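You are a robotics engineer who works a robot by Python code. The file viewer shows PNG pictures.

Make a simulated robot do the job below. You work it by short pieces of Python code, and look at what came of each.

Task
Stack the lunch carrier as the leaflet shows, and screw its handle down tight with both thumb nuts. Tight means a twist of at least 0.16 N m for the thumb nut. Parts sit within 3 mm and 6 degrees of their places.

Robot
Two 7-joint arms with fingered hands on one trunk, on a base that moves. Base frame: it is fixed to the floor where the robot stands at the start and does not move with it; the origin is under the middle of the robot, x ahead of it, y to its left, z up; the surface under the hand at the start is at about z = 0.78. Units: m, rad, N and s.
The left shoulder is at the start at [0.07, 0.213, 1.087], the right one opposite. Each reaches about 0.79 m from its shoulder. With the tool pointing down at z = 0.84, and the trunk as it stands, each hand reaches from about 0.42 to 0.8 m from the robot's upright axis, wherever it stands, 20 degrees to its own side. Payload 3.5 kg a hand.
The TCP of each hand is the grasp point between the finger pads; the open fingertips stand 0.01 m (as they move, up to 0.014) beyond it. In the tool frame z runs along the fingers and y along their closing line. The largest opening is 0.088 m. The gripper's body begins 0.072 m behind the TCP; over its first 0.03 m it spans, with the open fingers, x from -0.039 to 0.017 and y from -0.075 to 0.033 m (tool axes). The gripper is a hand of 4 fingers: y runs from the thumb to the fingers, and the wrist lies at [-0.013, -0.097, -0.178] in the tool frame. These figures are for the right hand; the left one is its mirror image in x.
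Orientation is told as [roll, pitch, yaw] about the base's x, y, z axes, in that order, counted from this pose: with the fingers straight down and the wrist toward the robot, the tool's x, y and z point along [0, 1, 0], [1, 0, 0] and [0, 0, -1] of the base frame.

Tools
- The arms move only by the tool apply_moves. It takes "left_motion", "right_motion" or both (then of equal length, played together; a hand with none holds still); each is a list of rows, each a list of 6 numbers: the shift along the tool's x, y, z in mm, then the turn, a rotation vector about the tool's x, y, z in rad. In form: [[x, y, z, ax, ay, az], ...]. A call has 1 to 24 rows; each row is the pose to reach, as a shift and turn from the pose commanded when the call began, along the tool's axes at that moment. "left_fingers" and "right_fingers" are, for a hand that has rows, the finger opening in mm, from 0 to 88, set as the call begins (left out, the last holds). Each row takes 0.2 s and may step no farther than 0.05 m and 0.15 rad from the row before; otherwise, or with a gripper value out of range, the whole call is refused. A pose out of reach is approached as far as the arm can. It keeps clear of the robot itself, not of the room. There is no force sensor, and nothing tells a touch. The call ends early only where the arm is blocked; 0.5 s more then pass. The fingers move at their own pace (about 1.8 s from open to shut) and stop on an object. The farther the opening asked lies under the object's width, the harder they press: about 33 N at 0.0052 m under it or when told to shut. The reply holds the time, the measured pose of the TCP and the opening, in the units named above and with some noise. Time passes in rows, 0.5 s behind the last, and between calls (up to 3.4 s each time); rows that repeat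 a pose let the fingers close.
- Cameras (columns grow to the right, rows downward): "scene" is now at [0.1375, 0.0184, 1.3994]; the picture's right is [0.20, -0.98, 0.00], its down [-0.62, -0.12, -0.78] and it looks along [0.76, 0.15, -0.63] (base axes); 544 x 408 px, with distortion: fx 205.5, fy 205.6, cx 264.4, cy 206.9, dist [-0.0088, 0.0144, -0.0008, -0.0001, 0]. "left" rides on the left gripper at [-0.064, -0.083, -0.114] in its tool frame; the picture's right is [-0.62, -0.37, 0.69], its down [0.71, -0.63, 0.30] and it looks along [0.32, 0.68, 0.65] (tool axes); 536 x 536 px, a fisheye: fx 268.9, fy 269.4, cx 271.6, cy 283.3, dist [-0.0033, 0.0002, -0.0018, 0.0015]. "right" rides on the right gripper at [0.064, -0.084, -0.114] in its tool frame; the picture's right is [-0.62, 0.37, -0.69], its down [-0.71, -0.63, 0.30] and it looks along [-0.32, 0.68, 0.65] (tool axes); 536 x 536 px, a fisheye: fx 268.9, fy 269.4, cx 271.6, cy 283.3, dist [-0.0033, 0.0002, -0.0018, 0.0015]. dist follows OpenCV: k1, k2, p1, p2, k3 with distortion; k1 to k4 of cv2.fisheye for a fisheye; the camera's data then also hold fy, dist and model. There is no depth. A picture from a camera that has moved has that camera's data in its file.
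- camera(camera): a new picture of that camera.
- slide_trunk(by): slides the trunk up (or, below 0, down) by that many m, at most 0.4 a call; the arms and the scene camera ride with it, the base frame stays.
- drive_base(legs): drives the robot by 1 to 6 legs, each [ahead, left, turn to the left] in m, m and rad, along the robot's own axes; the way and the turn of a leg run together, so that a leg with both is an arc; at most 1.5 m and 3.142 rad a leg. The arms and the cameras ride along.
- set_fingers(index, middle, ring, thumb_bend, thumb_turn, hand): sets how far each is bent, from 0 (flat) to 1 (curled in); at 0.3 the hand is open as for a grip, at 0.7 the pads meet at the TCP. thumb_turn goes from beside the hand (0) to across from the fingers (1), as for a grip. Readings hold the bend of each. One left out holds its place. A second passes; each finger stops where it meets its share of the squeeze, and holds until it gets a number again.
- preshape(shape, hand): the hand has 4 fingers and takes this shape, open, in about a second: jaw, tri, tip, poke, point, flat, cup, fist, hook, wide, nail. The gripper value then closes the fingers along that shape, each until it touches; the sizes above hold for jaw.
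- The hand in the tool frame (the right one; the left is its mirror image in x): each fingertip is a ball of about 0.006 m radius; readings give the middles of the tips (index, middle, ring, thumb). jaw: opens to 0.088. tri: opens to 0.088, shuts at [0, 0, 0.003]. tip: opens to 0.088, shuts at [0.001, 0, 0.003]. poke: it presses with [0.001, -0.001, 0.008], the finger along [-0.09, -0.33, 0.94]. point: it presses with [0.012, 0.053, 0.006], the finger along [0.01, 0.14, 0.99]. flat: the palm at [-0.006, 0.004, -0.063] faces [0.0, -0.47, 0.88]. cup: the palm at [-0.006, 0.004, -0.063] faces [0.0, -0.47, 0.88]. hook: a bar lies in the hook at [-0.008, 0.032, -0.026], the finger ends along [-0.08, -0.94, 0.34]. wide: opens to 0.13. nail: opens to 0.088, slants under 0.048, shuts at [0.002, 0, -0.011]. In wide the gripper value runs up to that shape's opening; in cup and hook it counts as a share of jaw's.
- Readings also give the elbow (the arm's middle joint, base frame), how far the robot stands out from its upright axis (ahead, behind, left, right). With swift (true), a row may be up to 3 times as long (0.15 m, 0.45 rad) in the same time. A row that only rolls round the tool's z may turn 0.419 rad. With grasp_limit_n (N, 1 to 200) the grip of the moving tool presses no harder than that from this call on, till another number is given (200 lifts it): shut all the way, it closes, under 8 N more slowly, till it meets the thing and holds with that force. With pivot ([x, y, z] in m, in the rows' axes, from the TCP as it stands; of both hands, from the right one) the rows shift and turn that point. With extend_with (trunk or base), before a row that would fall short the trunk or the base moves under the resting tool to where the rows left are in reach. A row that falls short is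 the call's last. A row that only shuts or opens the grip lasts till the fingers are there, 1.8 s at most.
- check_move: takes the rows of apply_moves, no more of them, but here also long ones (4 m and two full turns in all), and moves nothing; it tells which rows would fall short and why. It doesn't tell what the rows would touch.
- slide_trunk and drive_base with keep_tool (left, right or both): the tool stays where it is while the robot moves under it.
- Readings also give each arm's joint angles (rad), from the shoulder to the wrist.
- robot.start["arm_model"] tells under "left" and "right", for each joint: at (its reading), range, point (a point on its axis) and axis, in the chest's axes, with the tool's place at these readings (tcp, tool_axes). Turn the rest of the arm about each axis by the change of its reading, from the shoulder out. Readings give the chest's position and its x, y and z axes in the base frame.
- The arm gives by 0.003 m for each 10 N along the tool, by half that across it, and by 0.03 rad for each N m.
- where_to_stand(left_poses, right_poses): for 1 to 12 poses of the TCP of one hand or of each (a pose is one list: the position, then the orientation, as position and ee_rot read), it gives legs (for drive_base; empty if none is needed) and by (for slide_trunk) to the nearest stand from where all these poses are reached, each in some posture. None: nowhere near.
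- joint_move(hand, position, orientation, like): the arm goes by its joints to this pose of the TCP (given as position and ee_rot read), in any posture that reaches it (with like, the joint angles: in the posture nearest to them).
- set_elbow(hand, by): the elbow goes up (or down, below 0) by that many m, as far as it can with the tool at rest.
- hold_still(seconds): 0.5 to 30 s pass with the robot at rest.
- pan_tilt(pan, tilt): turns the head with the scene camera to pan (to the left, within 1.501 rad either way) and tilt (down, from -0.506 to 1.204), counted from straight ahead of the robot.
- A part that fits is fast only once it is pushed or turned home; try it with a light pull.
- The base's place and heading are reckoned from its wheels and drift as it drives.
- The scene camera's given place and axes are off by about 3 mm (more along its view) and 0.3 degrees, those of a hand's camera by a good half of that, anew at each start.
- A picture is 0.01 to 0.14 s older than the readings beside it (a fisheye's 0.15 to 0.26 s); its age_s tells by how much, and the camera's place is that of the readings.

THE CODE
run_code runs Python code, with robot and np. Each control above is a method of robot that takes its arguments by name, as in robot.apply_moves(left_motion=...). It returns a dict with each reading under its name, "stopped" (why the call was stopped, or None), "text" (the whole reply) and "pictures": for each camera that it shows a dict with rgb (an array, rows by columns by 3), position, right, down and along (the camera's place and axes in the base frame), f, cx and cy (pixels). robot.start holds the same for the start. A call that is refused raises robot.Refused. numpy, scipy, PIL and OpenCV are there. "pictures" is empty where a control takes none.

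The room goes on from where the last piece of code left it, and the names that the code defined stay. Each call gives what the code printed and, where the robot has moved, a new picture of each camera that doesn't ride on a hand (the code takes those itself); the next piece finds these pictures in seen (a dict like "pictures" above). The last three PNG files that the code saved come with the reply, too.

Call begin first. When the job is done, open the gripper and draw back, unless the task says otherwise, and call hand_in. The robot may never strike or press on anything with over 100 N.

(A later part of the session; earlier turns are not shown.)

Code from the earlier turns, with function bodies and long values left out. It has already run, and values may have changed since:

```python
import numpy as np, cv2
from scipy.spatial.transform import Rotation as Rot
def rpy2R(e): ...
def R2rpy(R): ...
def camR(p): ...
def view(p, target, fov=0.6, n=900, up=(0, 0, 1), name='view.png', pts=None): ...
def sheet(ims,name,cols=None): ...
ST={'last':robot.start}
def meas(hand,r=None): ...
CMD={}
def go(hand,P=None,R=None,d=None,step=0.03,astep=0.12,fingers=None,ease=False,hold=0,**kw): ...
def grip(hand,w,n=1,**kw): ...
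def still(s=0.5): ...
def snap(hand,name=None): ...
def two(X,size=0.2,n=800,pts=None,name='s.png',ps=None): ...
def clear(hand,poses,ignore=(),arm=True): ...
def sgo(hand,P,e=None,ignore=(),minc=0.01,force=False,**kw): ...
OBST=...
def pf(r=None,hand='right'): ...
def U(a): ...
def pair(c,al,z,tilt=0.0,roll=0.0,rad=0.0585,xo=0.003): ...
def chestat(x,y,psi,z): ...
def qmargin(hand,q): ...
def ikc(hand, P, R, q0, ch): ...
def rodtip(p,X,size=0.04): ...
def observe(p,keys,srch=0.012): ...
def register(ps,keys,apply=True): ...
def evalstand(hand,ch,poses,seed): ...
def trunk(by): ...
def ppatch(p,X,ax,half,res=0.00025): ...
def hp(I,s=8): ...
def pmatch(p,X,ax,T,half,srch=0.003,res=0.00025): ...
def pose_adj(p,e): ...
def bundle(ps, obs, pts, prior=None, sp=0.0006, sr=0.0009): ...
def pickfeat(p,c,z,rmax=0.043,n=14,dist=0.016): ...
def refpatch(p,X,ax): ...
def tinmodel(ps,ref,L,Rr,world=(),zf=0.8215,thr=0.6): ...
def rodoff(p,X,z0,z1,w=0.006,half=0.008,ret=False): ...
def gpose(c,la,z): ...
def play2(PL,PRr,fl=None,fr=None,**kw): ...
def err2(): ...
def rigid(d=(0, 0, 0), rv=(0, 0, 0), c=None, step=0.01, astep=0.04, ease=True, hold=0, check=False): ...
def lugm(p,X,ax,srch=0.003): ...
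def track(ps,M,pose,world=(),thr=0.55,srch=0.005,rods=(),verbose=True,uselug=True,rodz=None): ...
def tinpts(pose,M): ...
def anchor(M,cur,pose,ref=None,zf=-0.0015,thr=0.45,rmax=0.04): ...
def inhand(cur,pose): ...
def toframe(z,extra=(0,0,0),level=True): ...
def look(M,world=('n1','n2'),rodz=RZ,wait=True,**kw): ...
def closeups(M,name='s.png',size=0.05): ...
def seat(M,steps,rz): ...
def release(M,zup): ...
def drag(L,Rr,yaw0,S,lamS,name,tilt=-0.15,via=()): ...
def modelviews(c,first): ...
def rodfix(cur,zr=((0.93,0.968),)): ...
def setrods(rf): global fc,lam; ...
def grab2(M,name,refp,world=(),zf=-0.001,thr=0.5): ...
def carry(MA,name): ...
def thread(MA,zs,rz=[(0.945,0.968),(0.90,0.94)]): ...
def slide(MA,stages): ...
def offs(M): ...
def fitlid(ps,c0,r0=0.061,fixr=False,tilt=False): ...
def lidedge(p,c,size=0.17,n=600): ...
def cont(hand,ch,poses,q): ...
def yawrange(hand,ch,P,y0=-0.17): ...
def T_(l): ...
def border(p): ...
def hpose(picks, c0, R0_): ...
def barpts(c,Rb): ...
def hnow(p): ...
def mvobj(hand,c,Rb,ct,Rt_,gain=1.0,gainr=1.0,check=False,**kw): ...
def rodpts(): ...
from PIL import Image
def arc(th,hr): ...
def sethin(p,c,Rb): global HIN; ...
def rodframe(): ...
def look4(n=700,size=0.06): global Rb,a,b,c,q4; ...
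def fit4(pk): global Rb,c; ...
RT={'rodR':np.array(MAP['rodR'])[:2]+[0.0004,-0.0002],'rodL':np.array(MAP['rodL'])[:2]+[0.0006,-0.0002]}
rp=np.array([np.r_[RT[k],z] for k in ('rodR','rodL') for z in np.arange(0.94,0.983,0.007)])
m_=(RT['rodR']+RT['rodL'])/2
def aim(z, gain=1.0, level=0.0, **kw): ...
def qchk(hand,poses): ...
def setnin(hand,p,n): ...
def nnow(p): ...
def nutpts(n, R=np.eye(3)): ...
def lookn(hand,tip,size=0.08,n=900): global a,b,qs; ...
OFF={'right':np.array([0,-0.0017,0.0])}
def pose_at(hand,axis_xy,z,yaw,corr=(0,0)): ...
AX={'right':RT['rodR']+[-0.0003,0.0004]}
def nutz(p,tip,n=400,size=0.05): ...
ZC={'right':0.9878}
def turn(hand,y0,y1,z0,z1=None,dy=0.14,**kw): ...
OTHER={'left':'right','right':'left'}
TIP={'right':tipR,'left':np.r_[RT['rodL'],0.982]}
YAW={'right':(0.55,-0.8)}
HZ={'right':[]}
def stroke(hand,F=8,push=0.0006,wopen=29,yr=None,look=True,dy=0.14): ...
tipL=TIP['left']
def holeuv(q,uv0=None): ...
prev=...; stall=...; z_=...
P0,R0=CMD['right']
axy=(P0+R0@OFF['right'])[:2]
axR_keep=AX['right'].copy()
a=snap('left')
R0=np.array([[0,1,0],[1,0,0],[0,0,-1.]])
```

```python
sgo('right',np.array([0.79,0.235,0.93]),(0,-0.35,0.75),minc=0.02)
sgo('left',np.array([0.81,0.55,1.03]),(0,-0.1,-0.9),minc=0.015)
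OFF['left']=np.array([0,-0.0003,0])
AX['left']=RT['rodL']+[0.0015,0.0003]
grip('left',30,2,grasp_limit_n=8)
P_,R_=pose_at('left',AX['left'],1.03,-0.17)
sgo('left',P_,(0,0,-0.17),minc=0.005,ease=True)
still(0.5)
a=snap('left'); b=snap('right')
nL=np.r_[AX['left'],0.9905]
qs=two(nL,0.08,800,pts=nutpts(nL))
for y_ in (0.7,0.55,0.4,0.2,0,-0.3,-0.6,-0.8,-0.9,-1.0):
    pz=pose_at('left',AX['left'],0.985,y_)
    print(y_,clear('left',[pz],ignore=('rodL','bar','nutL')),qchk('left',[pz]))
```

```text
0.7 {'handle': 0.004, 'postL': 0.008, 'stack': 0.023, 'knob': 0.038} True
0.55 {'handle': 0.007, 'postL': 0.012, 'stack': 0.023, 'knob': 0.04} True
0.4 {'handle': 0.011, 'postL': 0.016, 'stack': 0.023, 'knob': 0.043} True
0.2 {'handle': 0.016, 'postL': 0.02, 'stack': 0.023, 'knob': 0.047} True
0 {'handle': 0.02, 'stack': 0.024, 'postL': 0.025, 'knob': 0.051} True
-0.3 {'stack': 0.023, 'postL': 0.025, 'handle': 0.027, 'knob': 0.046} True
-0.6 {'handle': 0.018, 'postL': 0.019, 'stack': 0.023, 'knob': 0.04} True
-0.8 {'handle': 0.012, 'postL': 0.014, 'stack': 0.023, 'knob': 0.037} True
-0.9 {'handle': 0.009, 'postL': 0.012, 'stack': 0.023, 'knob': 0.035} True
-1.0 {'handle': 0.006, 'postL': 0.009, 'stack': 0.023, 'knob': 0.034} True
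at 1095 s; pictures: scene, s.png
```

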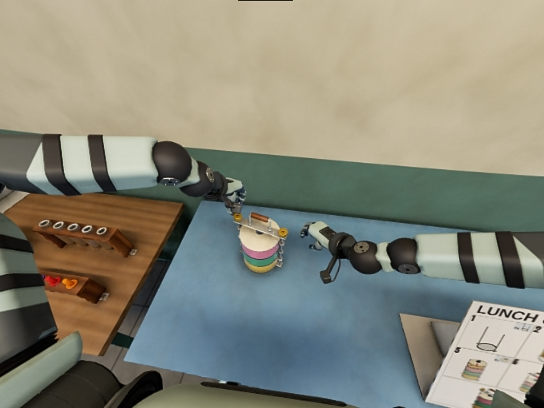

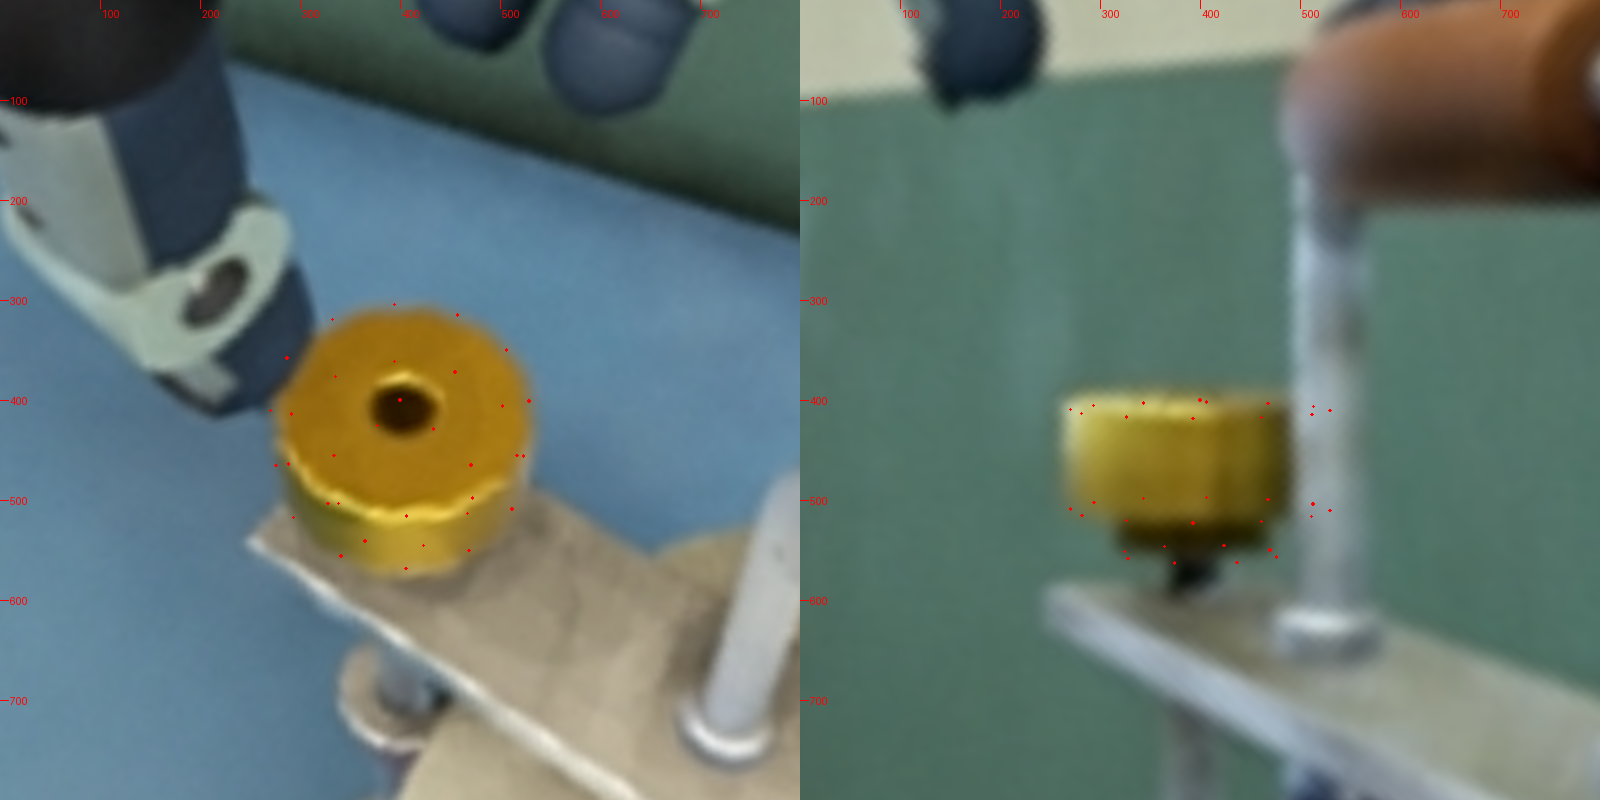

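```python
AX['left']=AX['left']+[-0.0005,-0.0002]
TIP['left']=np.r_[AX['left'],0.982]; tipL=TIP['left']
YAW['left']=(0.45,-0.88); HZ['left']=[]; ZC['left']=0.9878
go('left',*pose_at('left',AX['left'],0.9878,-0.17),step=0.012)
turn('left',-0.17,0.45,0.9878)
b=snap('right'); print(nutz(b,tipL)[:3])
for i in range(3):
    z_=stroke('left',dy=0.2); ZC['left']-=0.00021
a=snap('left'); b=snap('right')
qs=two(tipL+[0,0,0.005],0.08,800)
```

```text
(8.62, -6.25, np.float64(-0.69))
t 1106 w 0.0187 0.0183 0.0277 err [0.2 0.4 1.1] yaw err 0.005 nut (8.38, -6.88, np.float64(-0.81)) None
t 1114 w 0.0199 0.0189 0.027 err [ 1.   1.8 -0.2] yaw err -0.001 nut (7.75, -6.62, np.float64(-1.06)) None
t 1123 w 0.0176 0.0193 0.0288 err [ 0.9 -0.1  0. ] yaw err 0.003 nut (7.75, -7.0, np.float64(-0.81)) None
at 1123 s; pictures: scene, s.png
```

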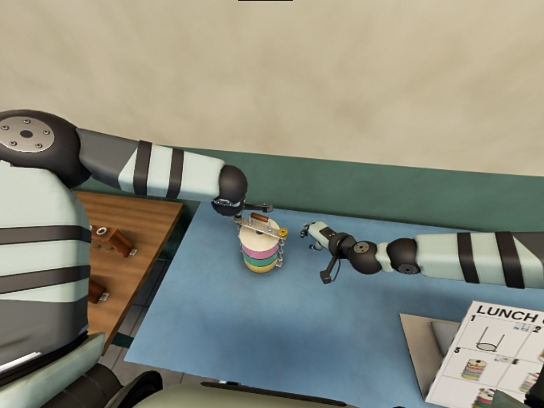

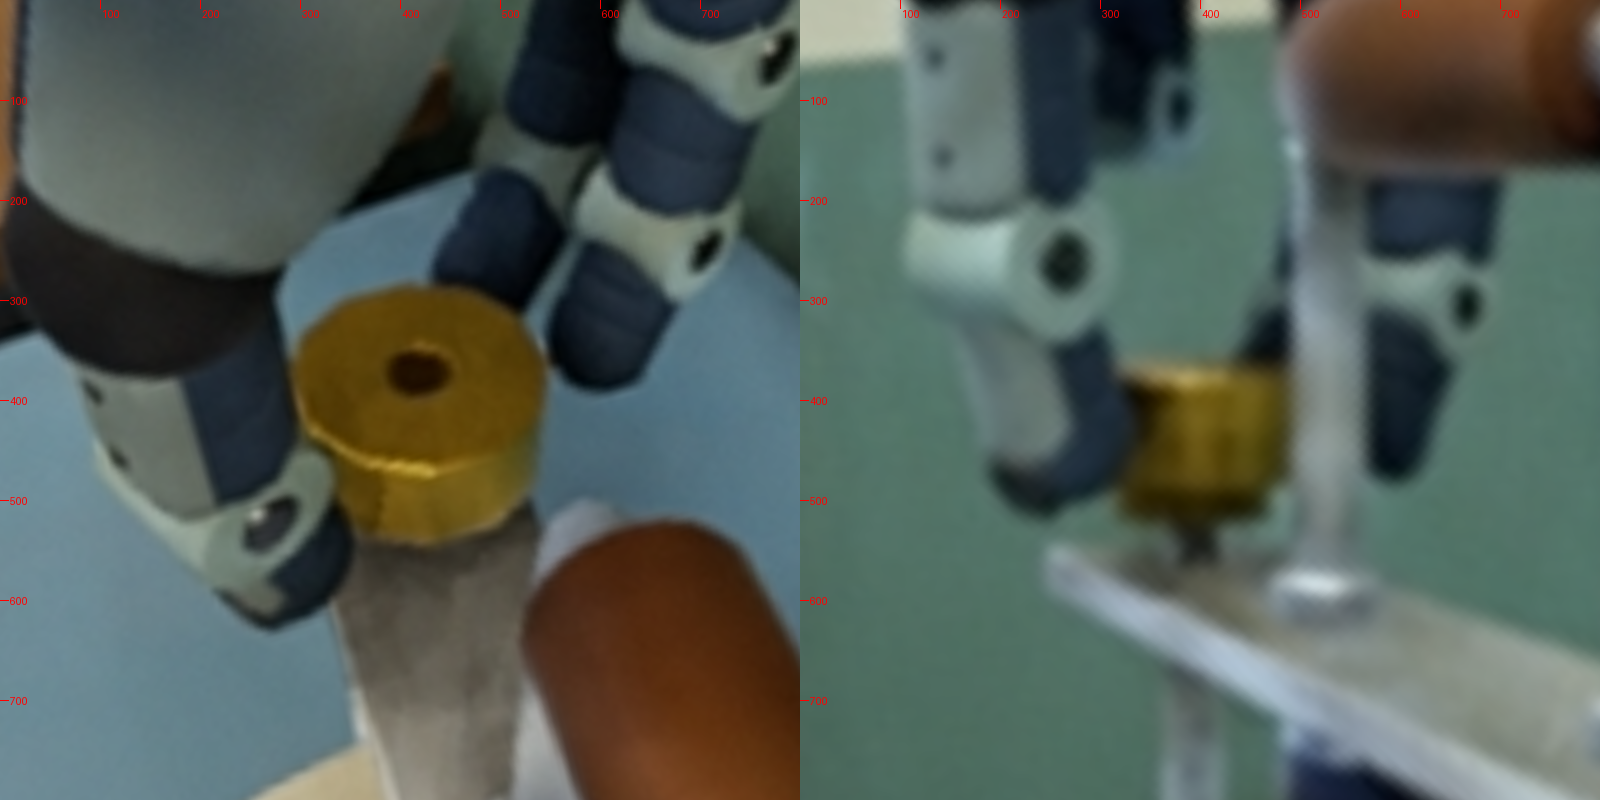

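```python
for i in range(13):
    z_=stroke('left',dy=0.2); ZC['left']-=0.00021
    if ST['last']['stopped'] or z_[2] is None or abs(z_[2])>3.0: print('halt'); break
a=snap('left'); b=snap('right')
q1=view(b,np.r_[m_,0.975],fov=0.6,n=1000,name=None); q2=view(a,tipL+[0,0,0.005],fov=0.6,n=1000,name=None)
sheet([q1['im'],q2['im']],'s.png',2)
```

```text
t 1131 w 0.0204 0.0194 0.0288 err [0.8 0.2 0.2] yaw err 0.006 nut (7.75, -7.38, np.float64(-0.69)) None
t 1140 w 0.02 0.0194 0.028 err [ 1.   0.8 -0.4] yaw err -0.001 nut (7.62, -7.38, np.float64(-0.69)) None
t 1148 w 0.0187 0.0188 0.0293 err [0.3 1.1 0.7] yaw err 0.005 nut (7.38, -7.75, np.float64(-0.56)) None
t 1157 w 0.0178 0.0168 0.0288 err [2.  1.2 0.1] yaw err 0.001 nut (8.5, -7.12, np.float64(-0.75)) None
t 1167 w 0.0177 0.0181 0.0262 err [ 0.2 -0.3 -0.5] yaw err 0.006 nut (8.12, -7.25, np.float64(-0.94)) None
t 1176 w 0.0152 0.0168 0.0277 err [0.5 0.2 0.2] yaw err 0.004 nut (8.0, -7.5, np.float64(-0.75)) None
t 1184 w 0.0197 0.0182 0.0285 err [ 2.  -0.3  0.6] yaw err 0.002 nut (8.0, -7.12, np.float64(-1.62)) None
t 1192 w 0.0174 0.0173 0.0298 err [1.3 0.6 0. ] yaw err 0.002 nut (7.62, -7.38, np.float64(-1.5)) None
t 1200 w 0.0204 0.0207 0.03 err [ 1.4  1.  -0.9] yaw err 0.003 nut (7.5, -7.88, np.float64(-1.12)) None
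t 1208 w 0.0209 0.0206 0.029 err [ 1.2  1.6 -0.1] yaw err -0.0 nut (7.12, -8.5, np.float64(-0.38)) None
t 1217 w 0.0201 0.0178 0.0287 err [ 0.8 -0.1  0.3] yaw err -0.001 nut (6.5, -7.88, np.float64(-1.12)) None
t 1224 w 0.0173 0.0167 0.0291 err [ 2.4 -0.3  1.3] yaw err -0.004 nut (6.88, -8.5, np.float64(0.0)) None
t 1232 w 0.0177 0.017 0.0291 err [ 2.3  0.7 -0.3] yaw err -0.002 nut (6.25, -9.25, np.float64(-0.25)) None
at 1232 s; pictures: scene, s.png
```

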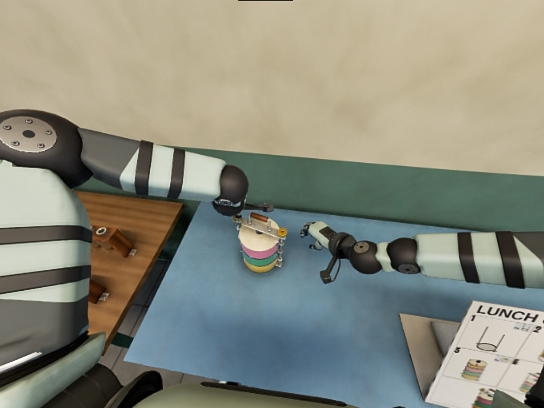

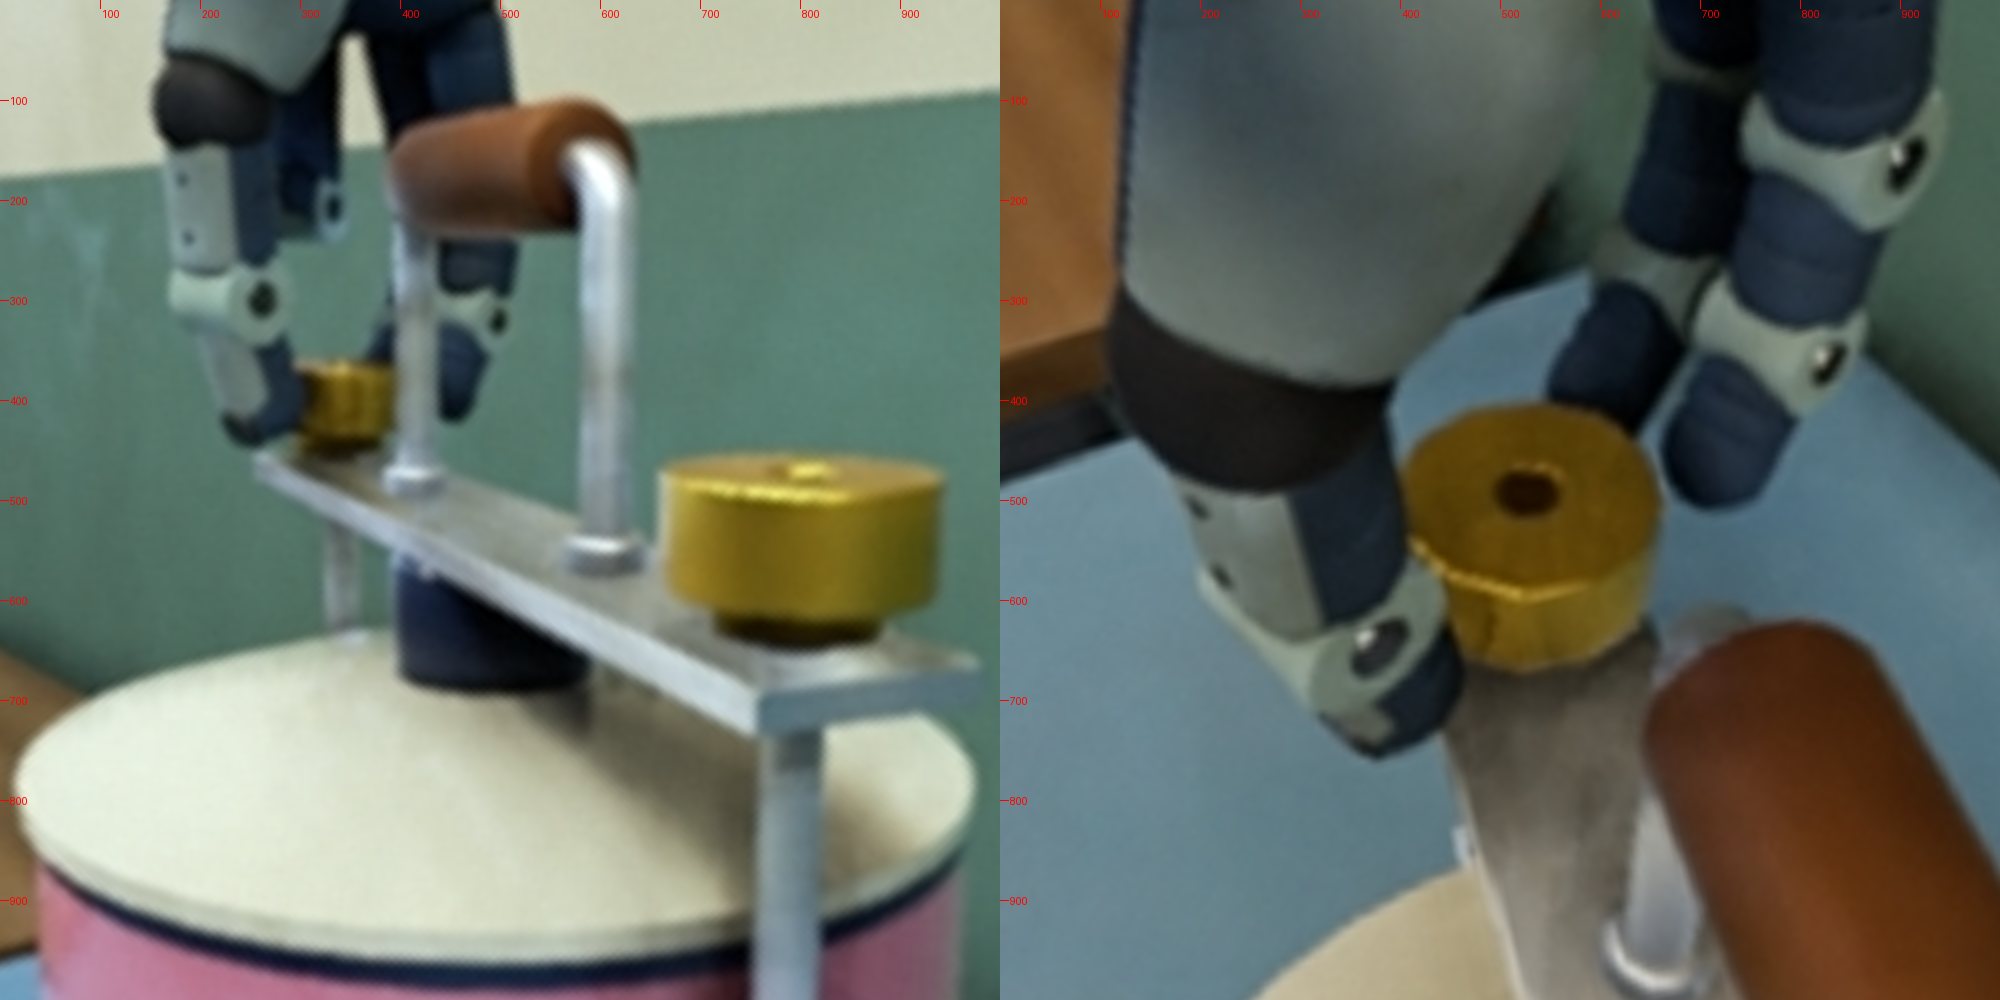

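```python
def nutcen(p,X,size=0.06,n=300):
    q=view(p,X,fov=2*np.arctan(size/2/np.linalg.norm(X-p['position'])),n=n,name=None)
    A=np.array(q['im']).astype(float); yel=(A[...,0]-A[...,2])/(A.sum(2)+30); m=(yel>0.22)&(A[...,1]>0.6*A[...,0]); m[:12]=0; m[:,:30]=0
    ys_,xs_=np.nonzero(m); return np.array([xs_.mean()-n/2,n/2-ys_.mean()])*size/n*1000
def stroke2(hand,F=8,push=0.0004,yr=None,nsub=5,lim=2.5,back=True,watch=True,wopen=29):
    y0,y1=yr or YAW[hand]; z=ZC[hand]; o=OTHER[hand]
    OFF[hand]=np.array([0,-0.0015,0])
    go(hand,*pose_at(hand,AX[hand],z,y0))
    Xo=np.r_[AX[o],0.982]
    if watch: c0=nutcen(snap(o),Xo)
    grip(hand,0,3,grasp_limit_n=F)
    ps=[snap(hand)]; ys_=np.linspace(y0,y1,nsub+1); out=[]; yl=y0; moved=False
    for i in range(nsub):
        turn(hand,ys_[i],ys_[i+1],z-push*i/nsub,z-push*(i+1)/nsub,dy=0.14); yl=ys_[i+1]
        ps.append(snap(hand)); ye=R2rpy(meas(hand)[1])[2]-yl
        d=nutcen(snap(o),Xo)-c0 if watch else np.zeros(2)
        tp=np.array(ST['last'][hand+'_fingertips'])
        out.append((round(float(d[0]),1),round(float(ye),3),round(float((tp[0,0]+tp[1,0])*500),1),round(float(tp[3,0]*1000),1)))
        if abs(d[0])>lim: moved=True; break
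    grip(hand,wopen,2)
    OFF[hand]=np.array([0,-0.0003,0])
    if back: turn(hand,yl,y0,z,dy=0.2)
    print(hand,'t',round(ST['last']['time']),out,'MOVED' if moved else '')
    return ps,moved
def handview(p,n=330,fov=0.3):
    X=p['position']+camR(p).T@NV[p['hand']]
    # view fixed in the camera frame
    return view(p,X,fov=fov,n=n,name=None)['im']
def setnv(hand):
    p=snap(hand); P_,R_=CMD[hand]; NV[hand]=camR(p)@(P_+R_@np.array([0,-0.0015,0.001])-p['position'])
NV={}; setnv('left')
ims=[]
for i in range(4):
    ps,mv=stroke2('left'); ZC['left']-=0.0002; ims+=[handview(p) for p in ps]+[Image.new('RGB',(330,330))]*(6-len(ps))
    print(nutz(snap('right'),tipL)[:3])
    if mv: break
sheet(ims,'s.png',6)
```

```text
left t 1242 [(-0.1, 0.002, 0.6, -1.3), (-0.2, 0.006, -0.2, -1.3), (-0.2, 0.003, -0.2, -1.6), (-0.2, 0.002, -0.3, -1.6), (-0.2, 0.002, -0.3, -0.6)] 
(6.38, -9.0, np.float64(-0.75))
left t 1252 [(0.4, 0.005, -0.2, -1.1), (0.7, 0.002, -0.4, -0.7), (0.2, -0.001, -0.4, -1.6), (0.2, 0.006, -0.4, -0.9), (0.1, 0.005, -0.4, -0.9)] 
(6.25, -9.12, np.float64(-0.75))
left t 1263 [(0.4, 0.001, 0.7, -0.9), (0.3, 0.006, 0.4, -0.9), (0.0, 0.001, -0.2, -1.0), (-0.0, 0.007, -0.0, -1.0), (-0.2, 0.001, 0.8, -1.0)] 
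(5.5, -9.88, np.float64(-0.06))
left t 1273 [(0.5, 0.003, 0.0, -0.9), (2.1, 0.001, 0.0, 0.1), (2.3, 0.006, 0.3, 0.1), (1.5, 0.01, 0.9, -1.7), (0.4, 0.004, 0.9, -1.7)] 
(4.62, -10.0, np.float64(-0.12))
at 1273 s; pictures: scene, s.png
```

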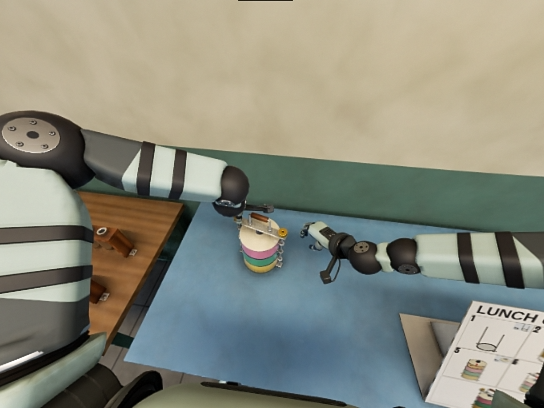

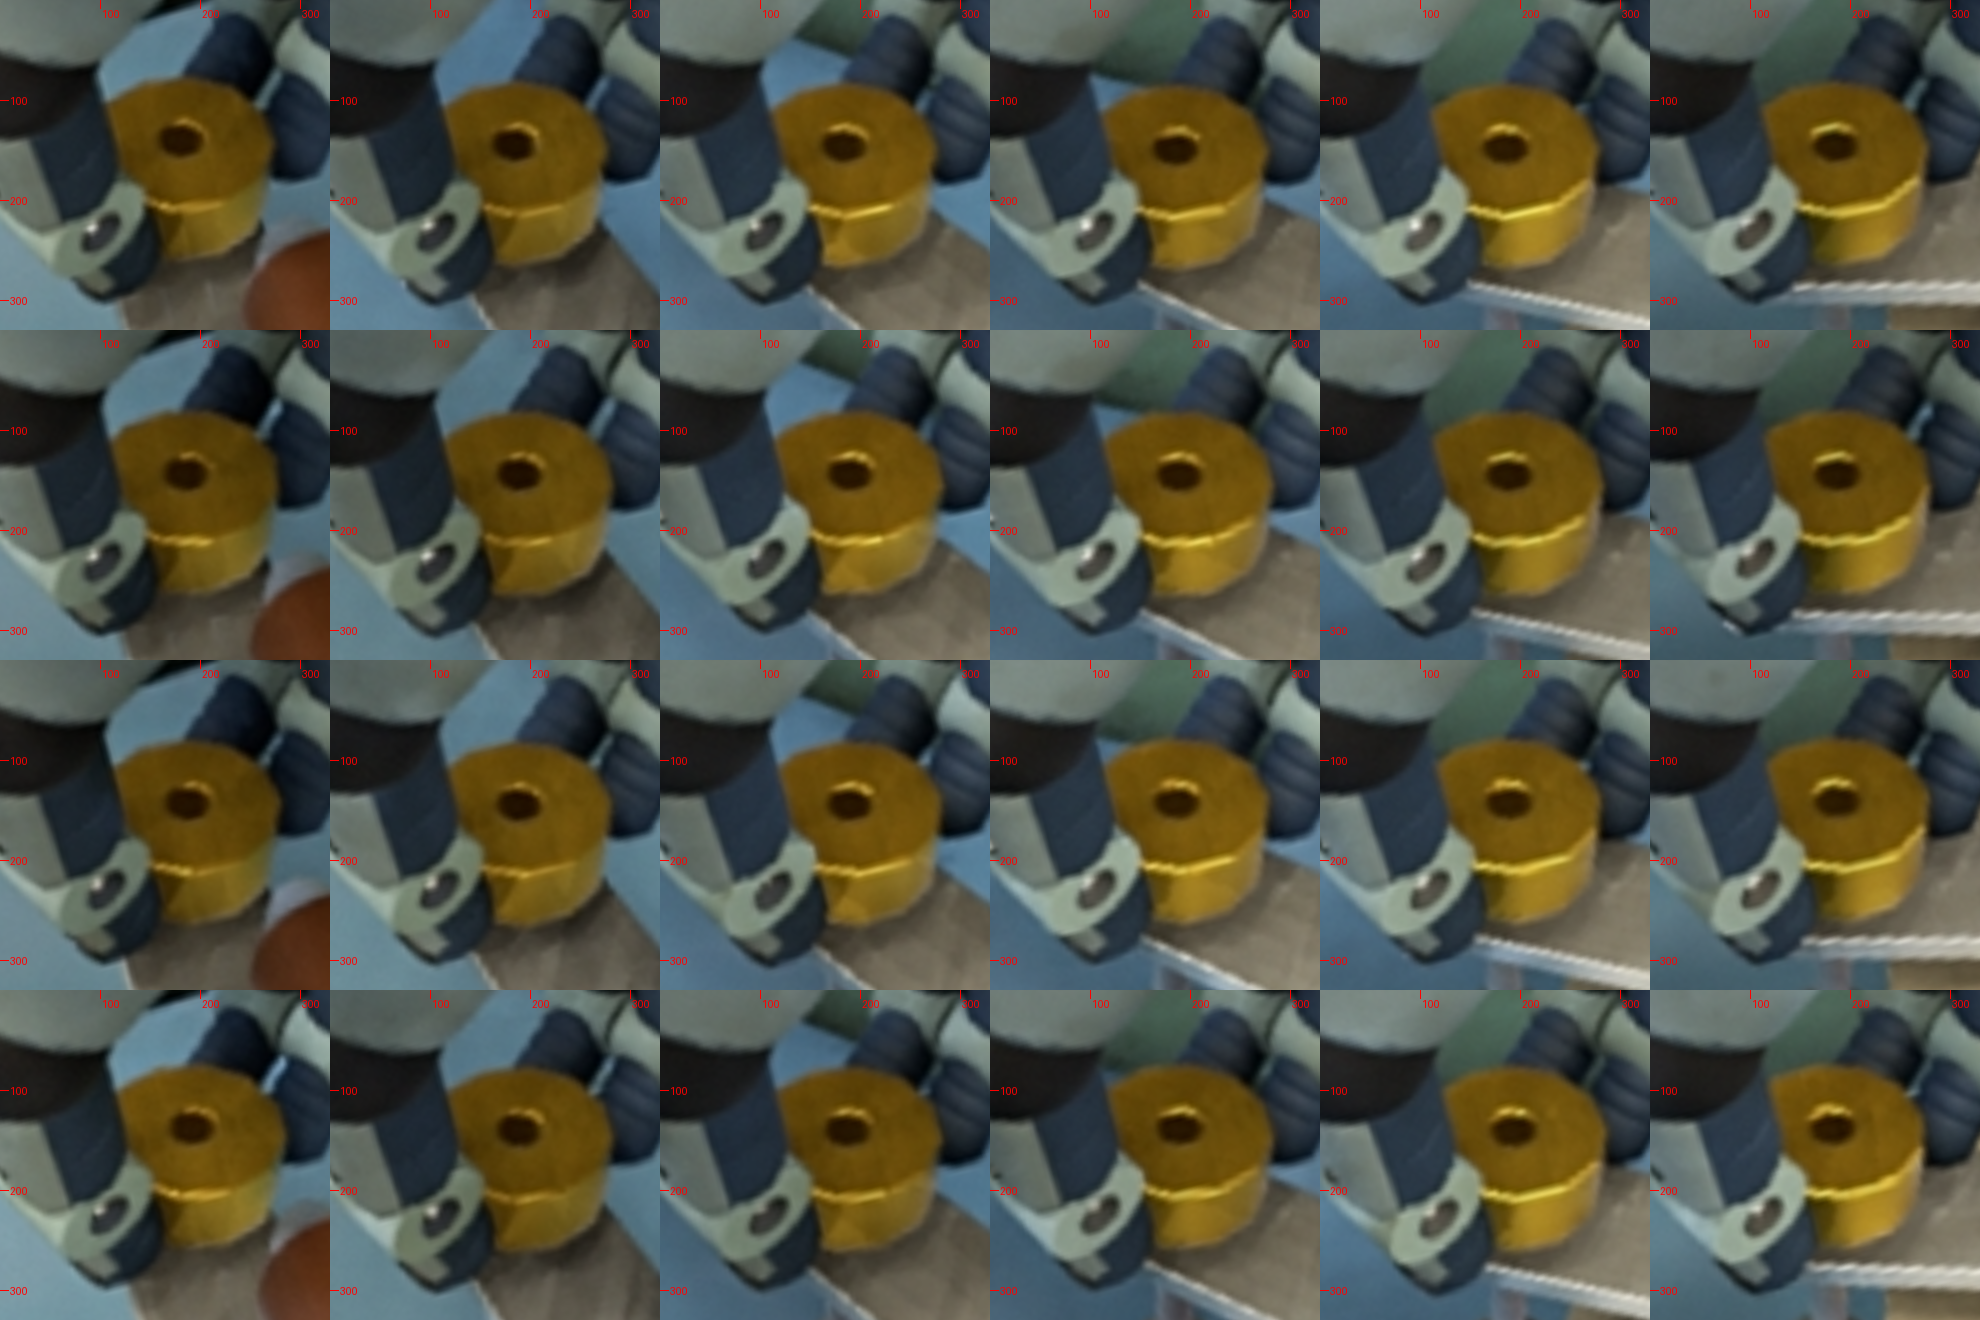

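```python
psL=ps
turn('left',0.45,-0.17,ZC['left'],dy=0.2)
go('left',d=[0,0,0.05],step=0.015)
sgo('left',np.array([0.73,0.53,1.03]),(0,-0.1,-0.7),minc=0.008)
sgo('left',np.array([0.695,0.48,0.935]),(0,-0.35,-1.05),minc=0.02)
sgo('right',np.array([0.81,0.24,1.02]),(0,-0.1,0.6),minc=0.015)
OFF['right']=np.array([0,-0.0003,0]); grip('right',30,1)
P_,R_=pose_at('right',AX['right'],1.03,0.2)
sgo('right',P_,(0,0,0.2),minc=0.005,ease=True)
still(0.5)
a=snap('left'); b=snap('right')
nR=np.r_[AX['right'],0.9872]
qs=two(nR,0.08,800,pts=nutpts(nR),name=None)
q3=view(a,np.r_[m_,0.975],fov=0.75,n=800,name=None)
sheet([q['im'] for q in qs]+[q3['im'],view(a,tipL,fov=0.4,n=800,name=None)['im']],'s.png',2)
```

```text
at 1285 s; pictures: scene, s.png
```

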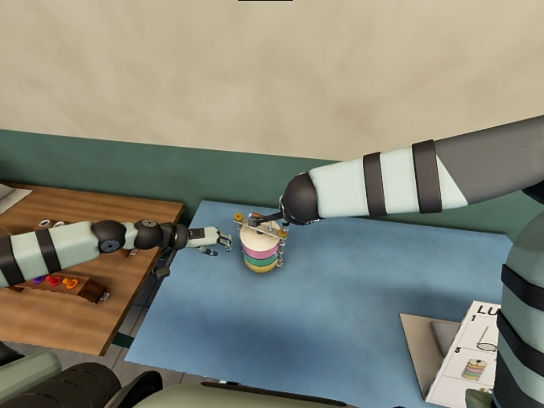

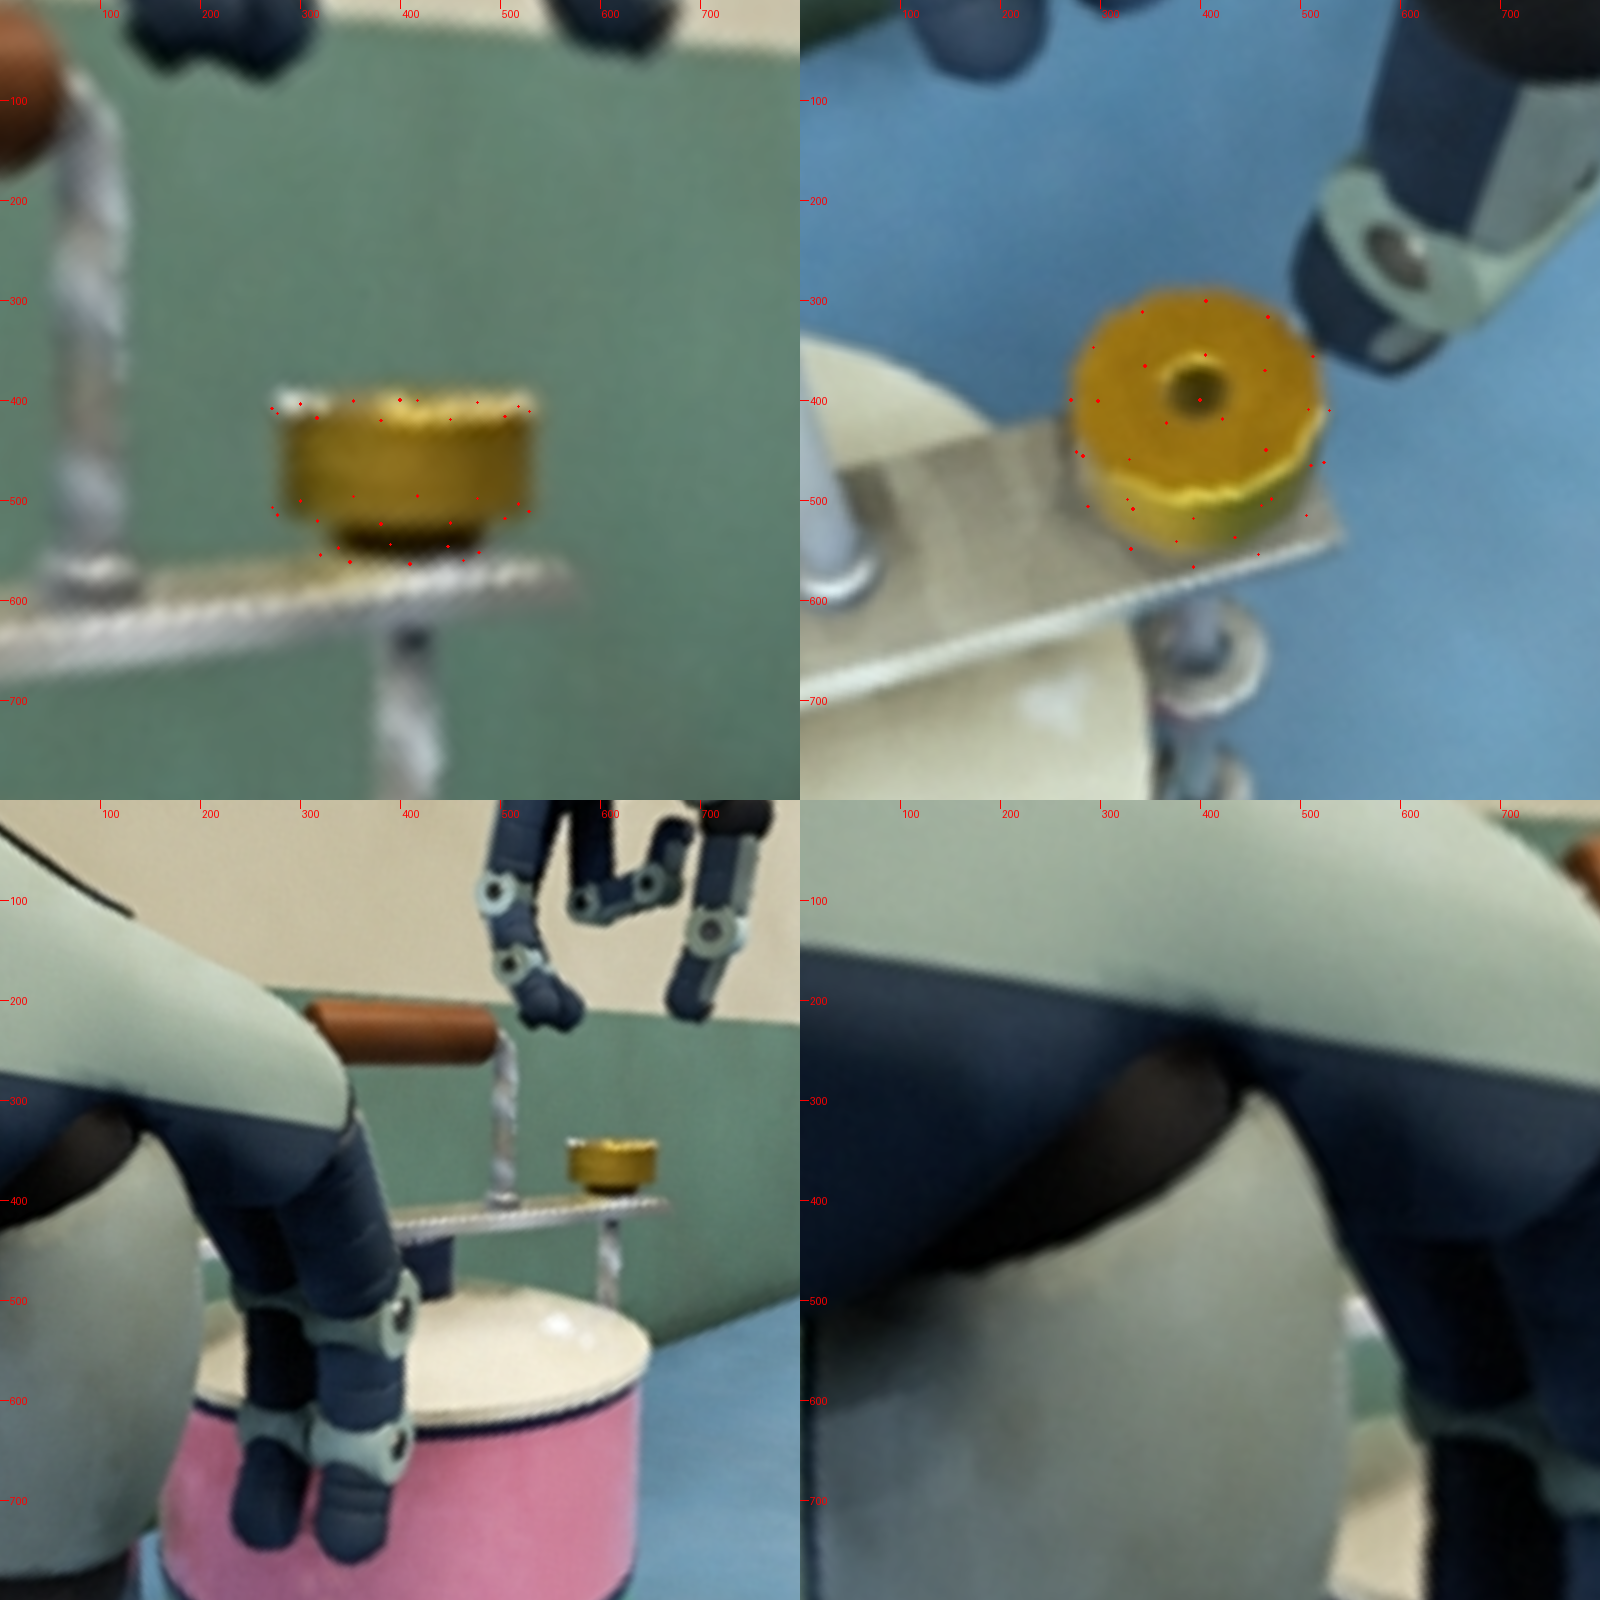

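```python
sgo('left',np.array([0.72,0.57,0.94]),(0,-0.3,-1.1),minc=0.02)
sgo('left',np.array([0.80,0.555,0.92]),(0,-0.35,-1.4),minc=0.02)
AX['right']=AX['right']+[0.0003,0.0002]
ZC['right']=0.9845
go('right',*pose_at('right',AX['right'],ZC['right'],0.2),step=0.012)
turn('right',0.2,0.55,ZC['right'])
setnv('right')
a=snap('left'); a_before=a
ims=[]
for i in range(4):
    ps,mv=stroke2('right',lim=3.0); ZC['right']-=0.0002; ims+=[handview(p) for p in ps]+[Image.new('RGB',(330,330))]*(6-len(ps))
    if mv: break
sheet(ims,'s.png',6)
a=snap('left')
sheet([view(p,np.r_[m_,0.975]+[0.005,0.03,0],fov=0.5,n=900,name=None)['im'] for p in (a_before,a)],'s2.png',2)
```

```text
right t 1301 [(0.3, 0.002, 0.3, -1.3), (1.7, -0.0, 0.3, -0.9), (1.5, -0.001, 0.6, -0.6), (1.4, 0.001, -0.2, 0.4), (1.5, 0.001, 0.0, -0.5)] 
note: err [ 0.0005 -0.0038  0.0017] 0.005
right t 1310 [(0.0, 0.002, -0.5, -2.3), (0.1, 0.001, -0.5, -1.3), (-0.2, 0.004, -0.5, -2.0), (0.3, -0.004, -0.5, -1.3), (-0.2, 0.005, -0.4, -1.3)] 
note: err [-0.0008 -0.0044 -0.0007] 0.005
right t 1320 [(0.1, 0.0, 0.4, -1.8), (-0.1, 0.003, 0.3, -1.8), (0.4, 0.0, 0.4, -2.9), (-0.2, 0.0, 0.9, -3.9), (0.7, 0.0, -0.3, -2.5)] 
right t 1330 [(-0.5, 0.005, 0.4, -2.9), (0.0, 0.003, -0.3, -1.4), (-0.2, 0.006, -0.3, -1.4), (-0.0, 0.004, 0.4, -0.1), (-0.6, 0.008, -0.2, -0.1)]
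at 1329 s; pictures: scene, s.png, s2.png
```

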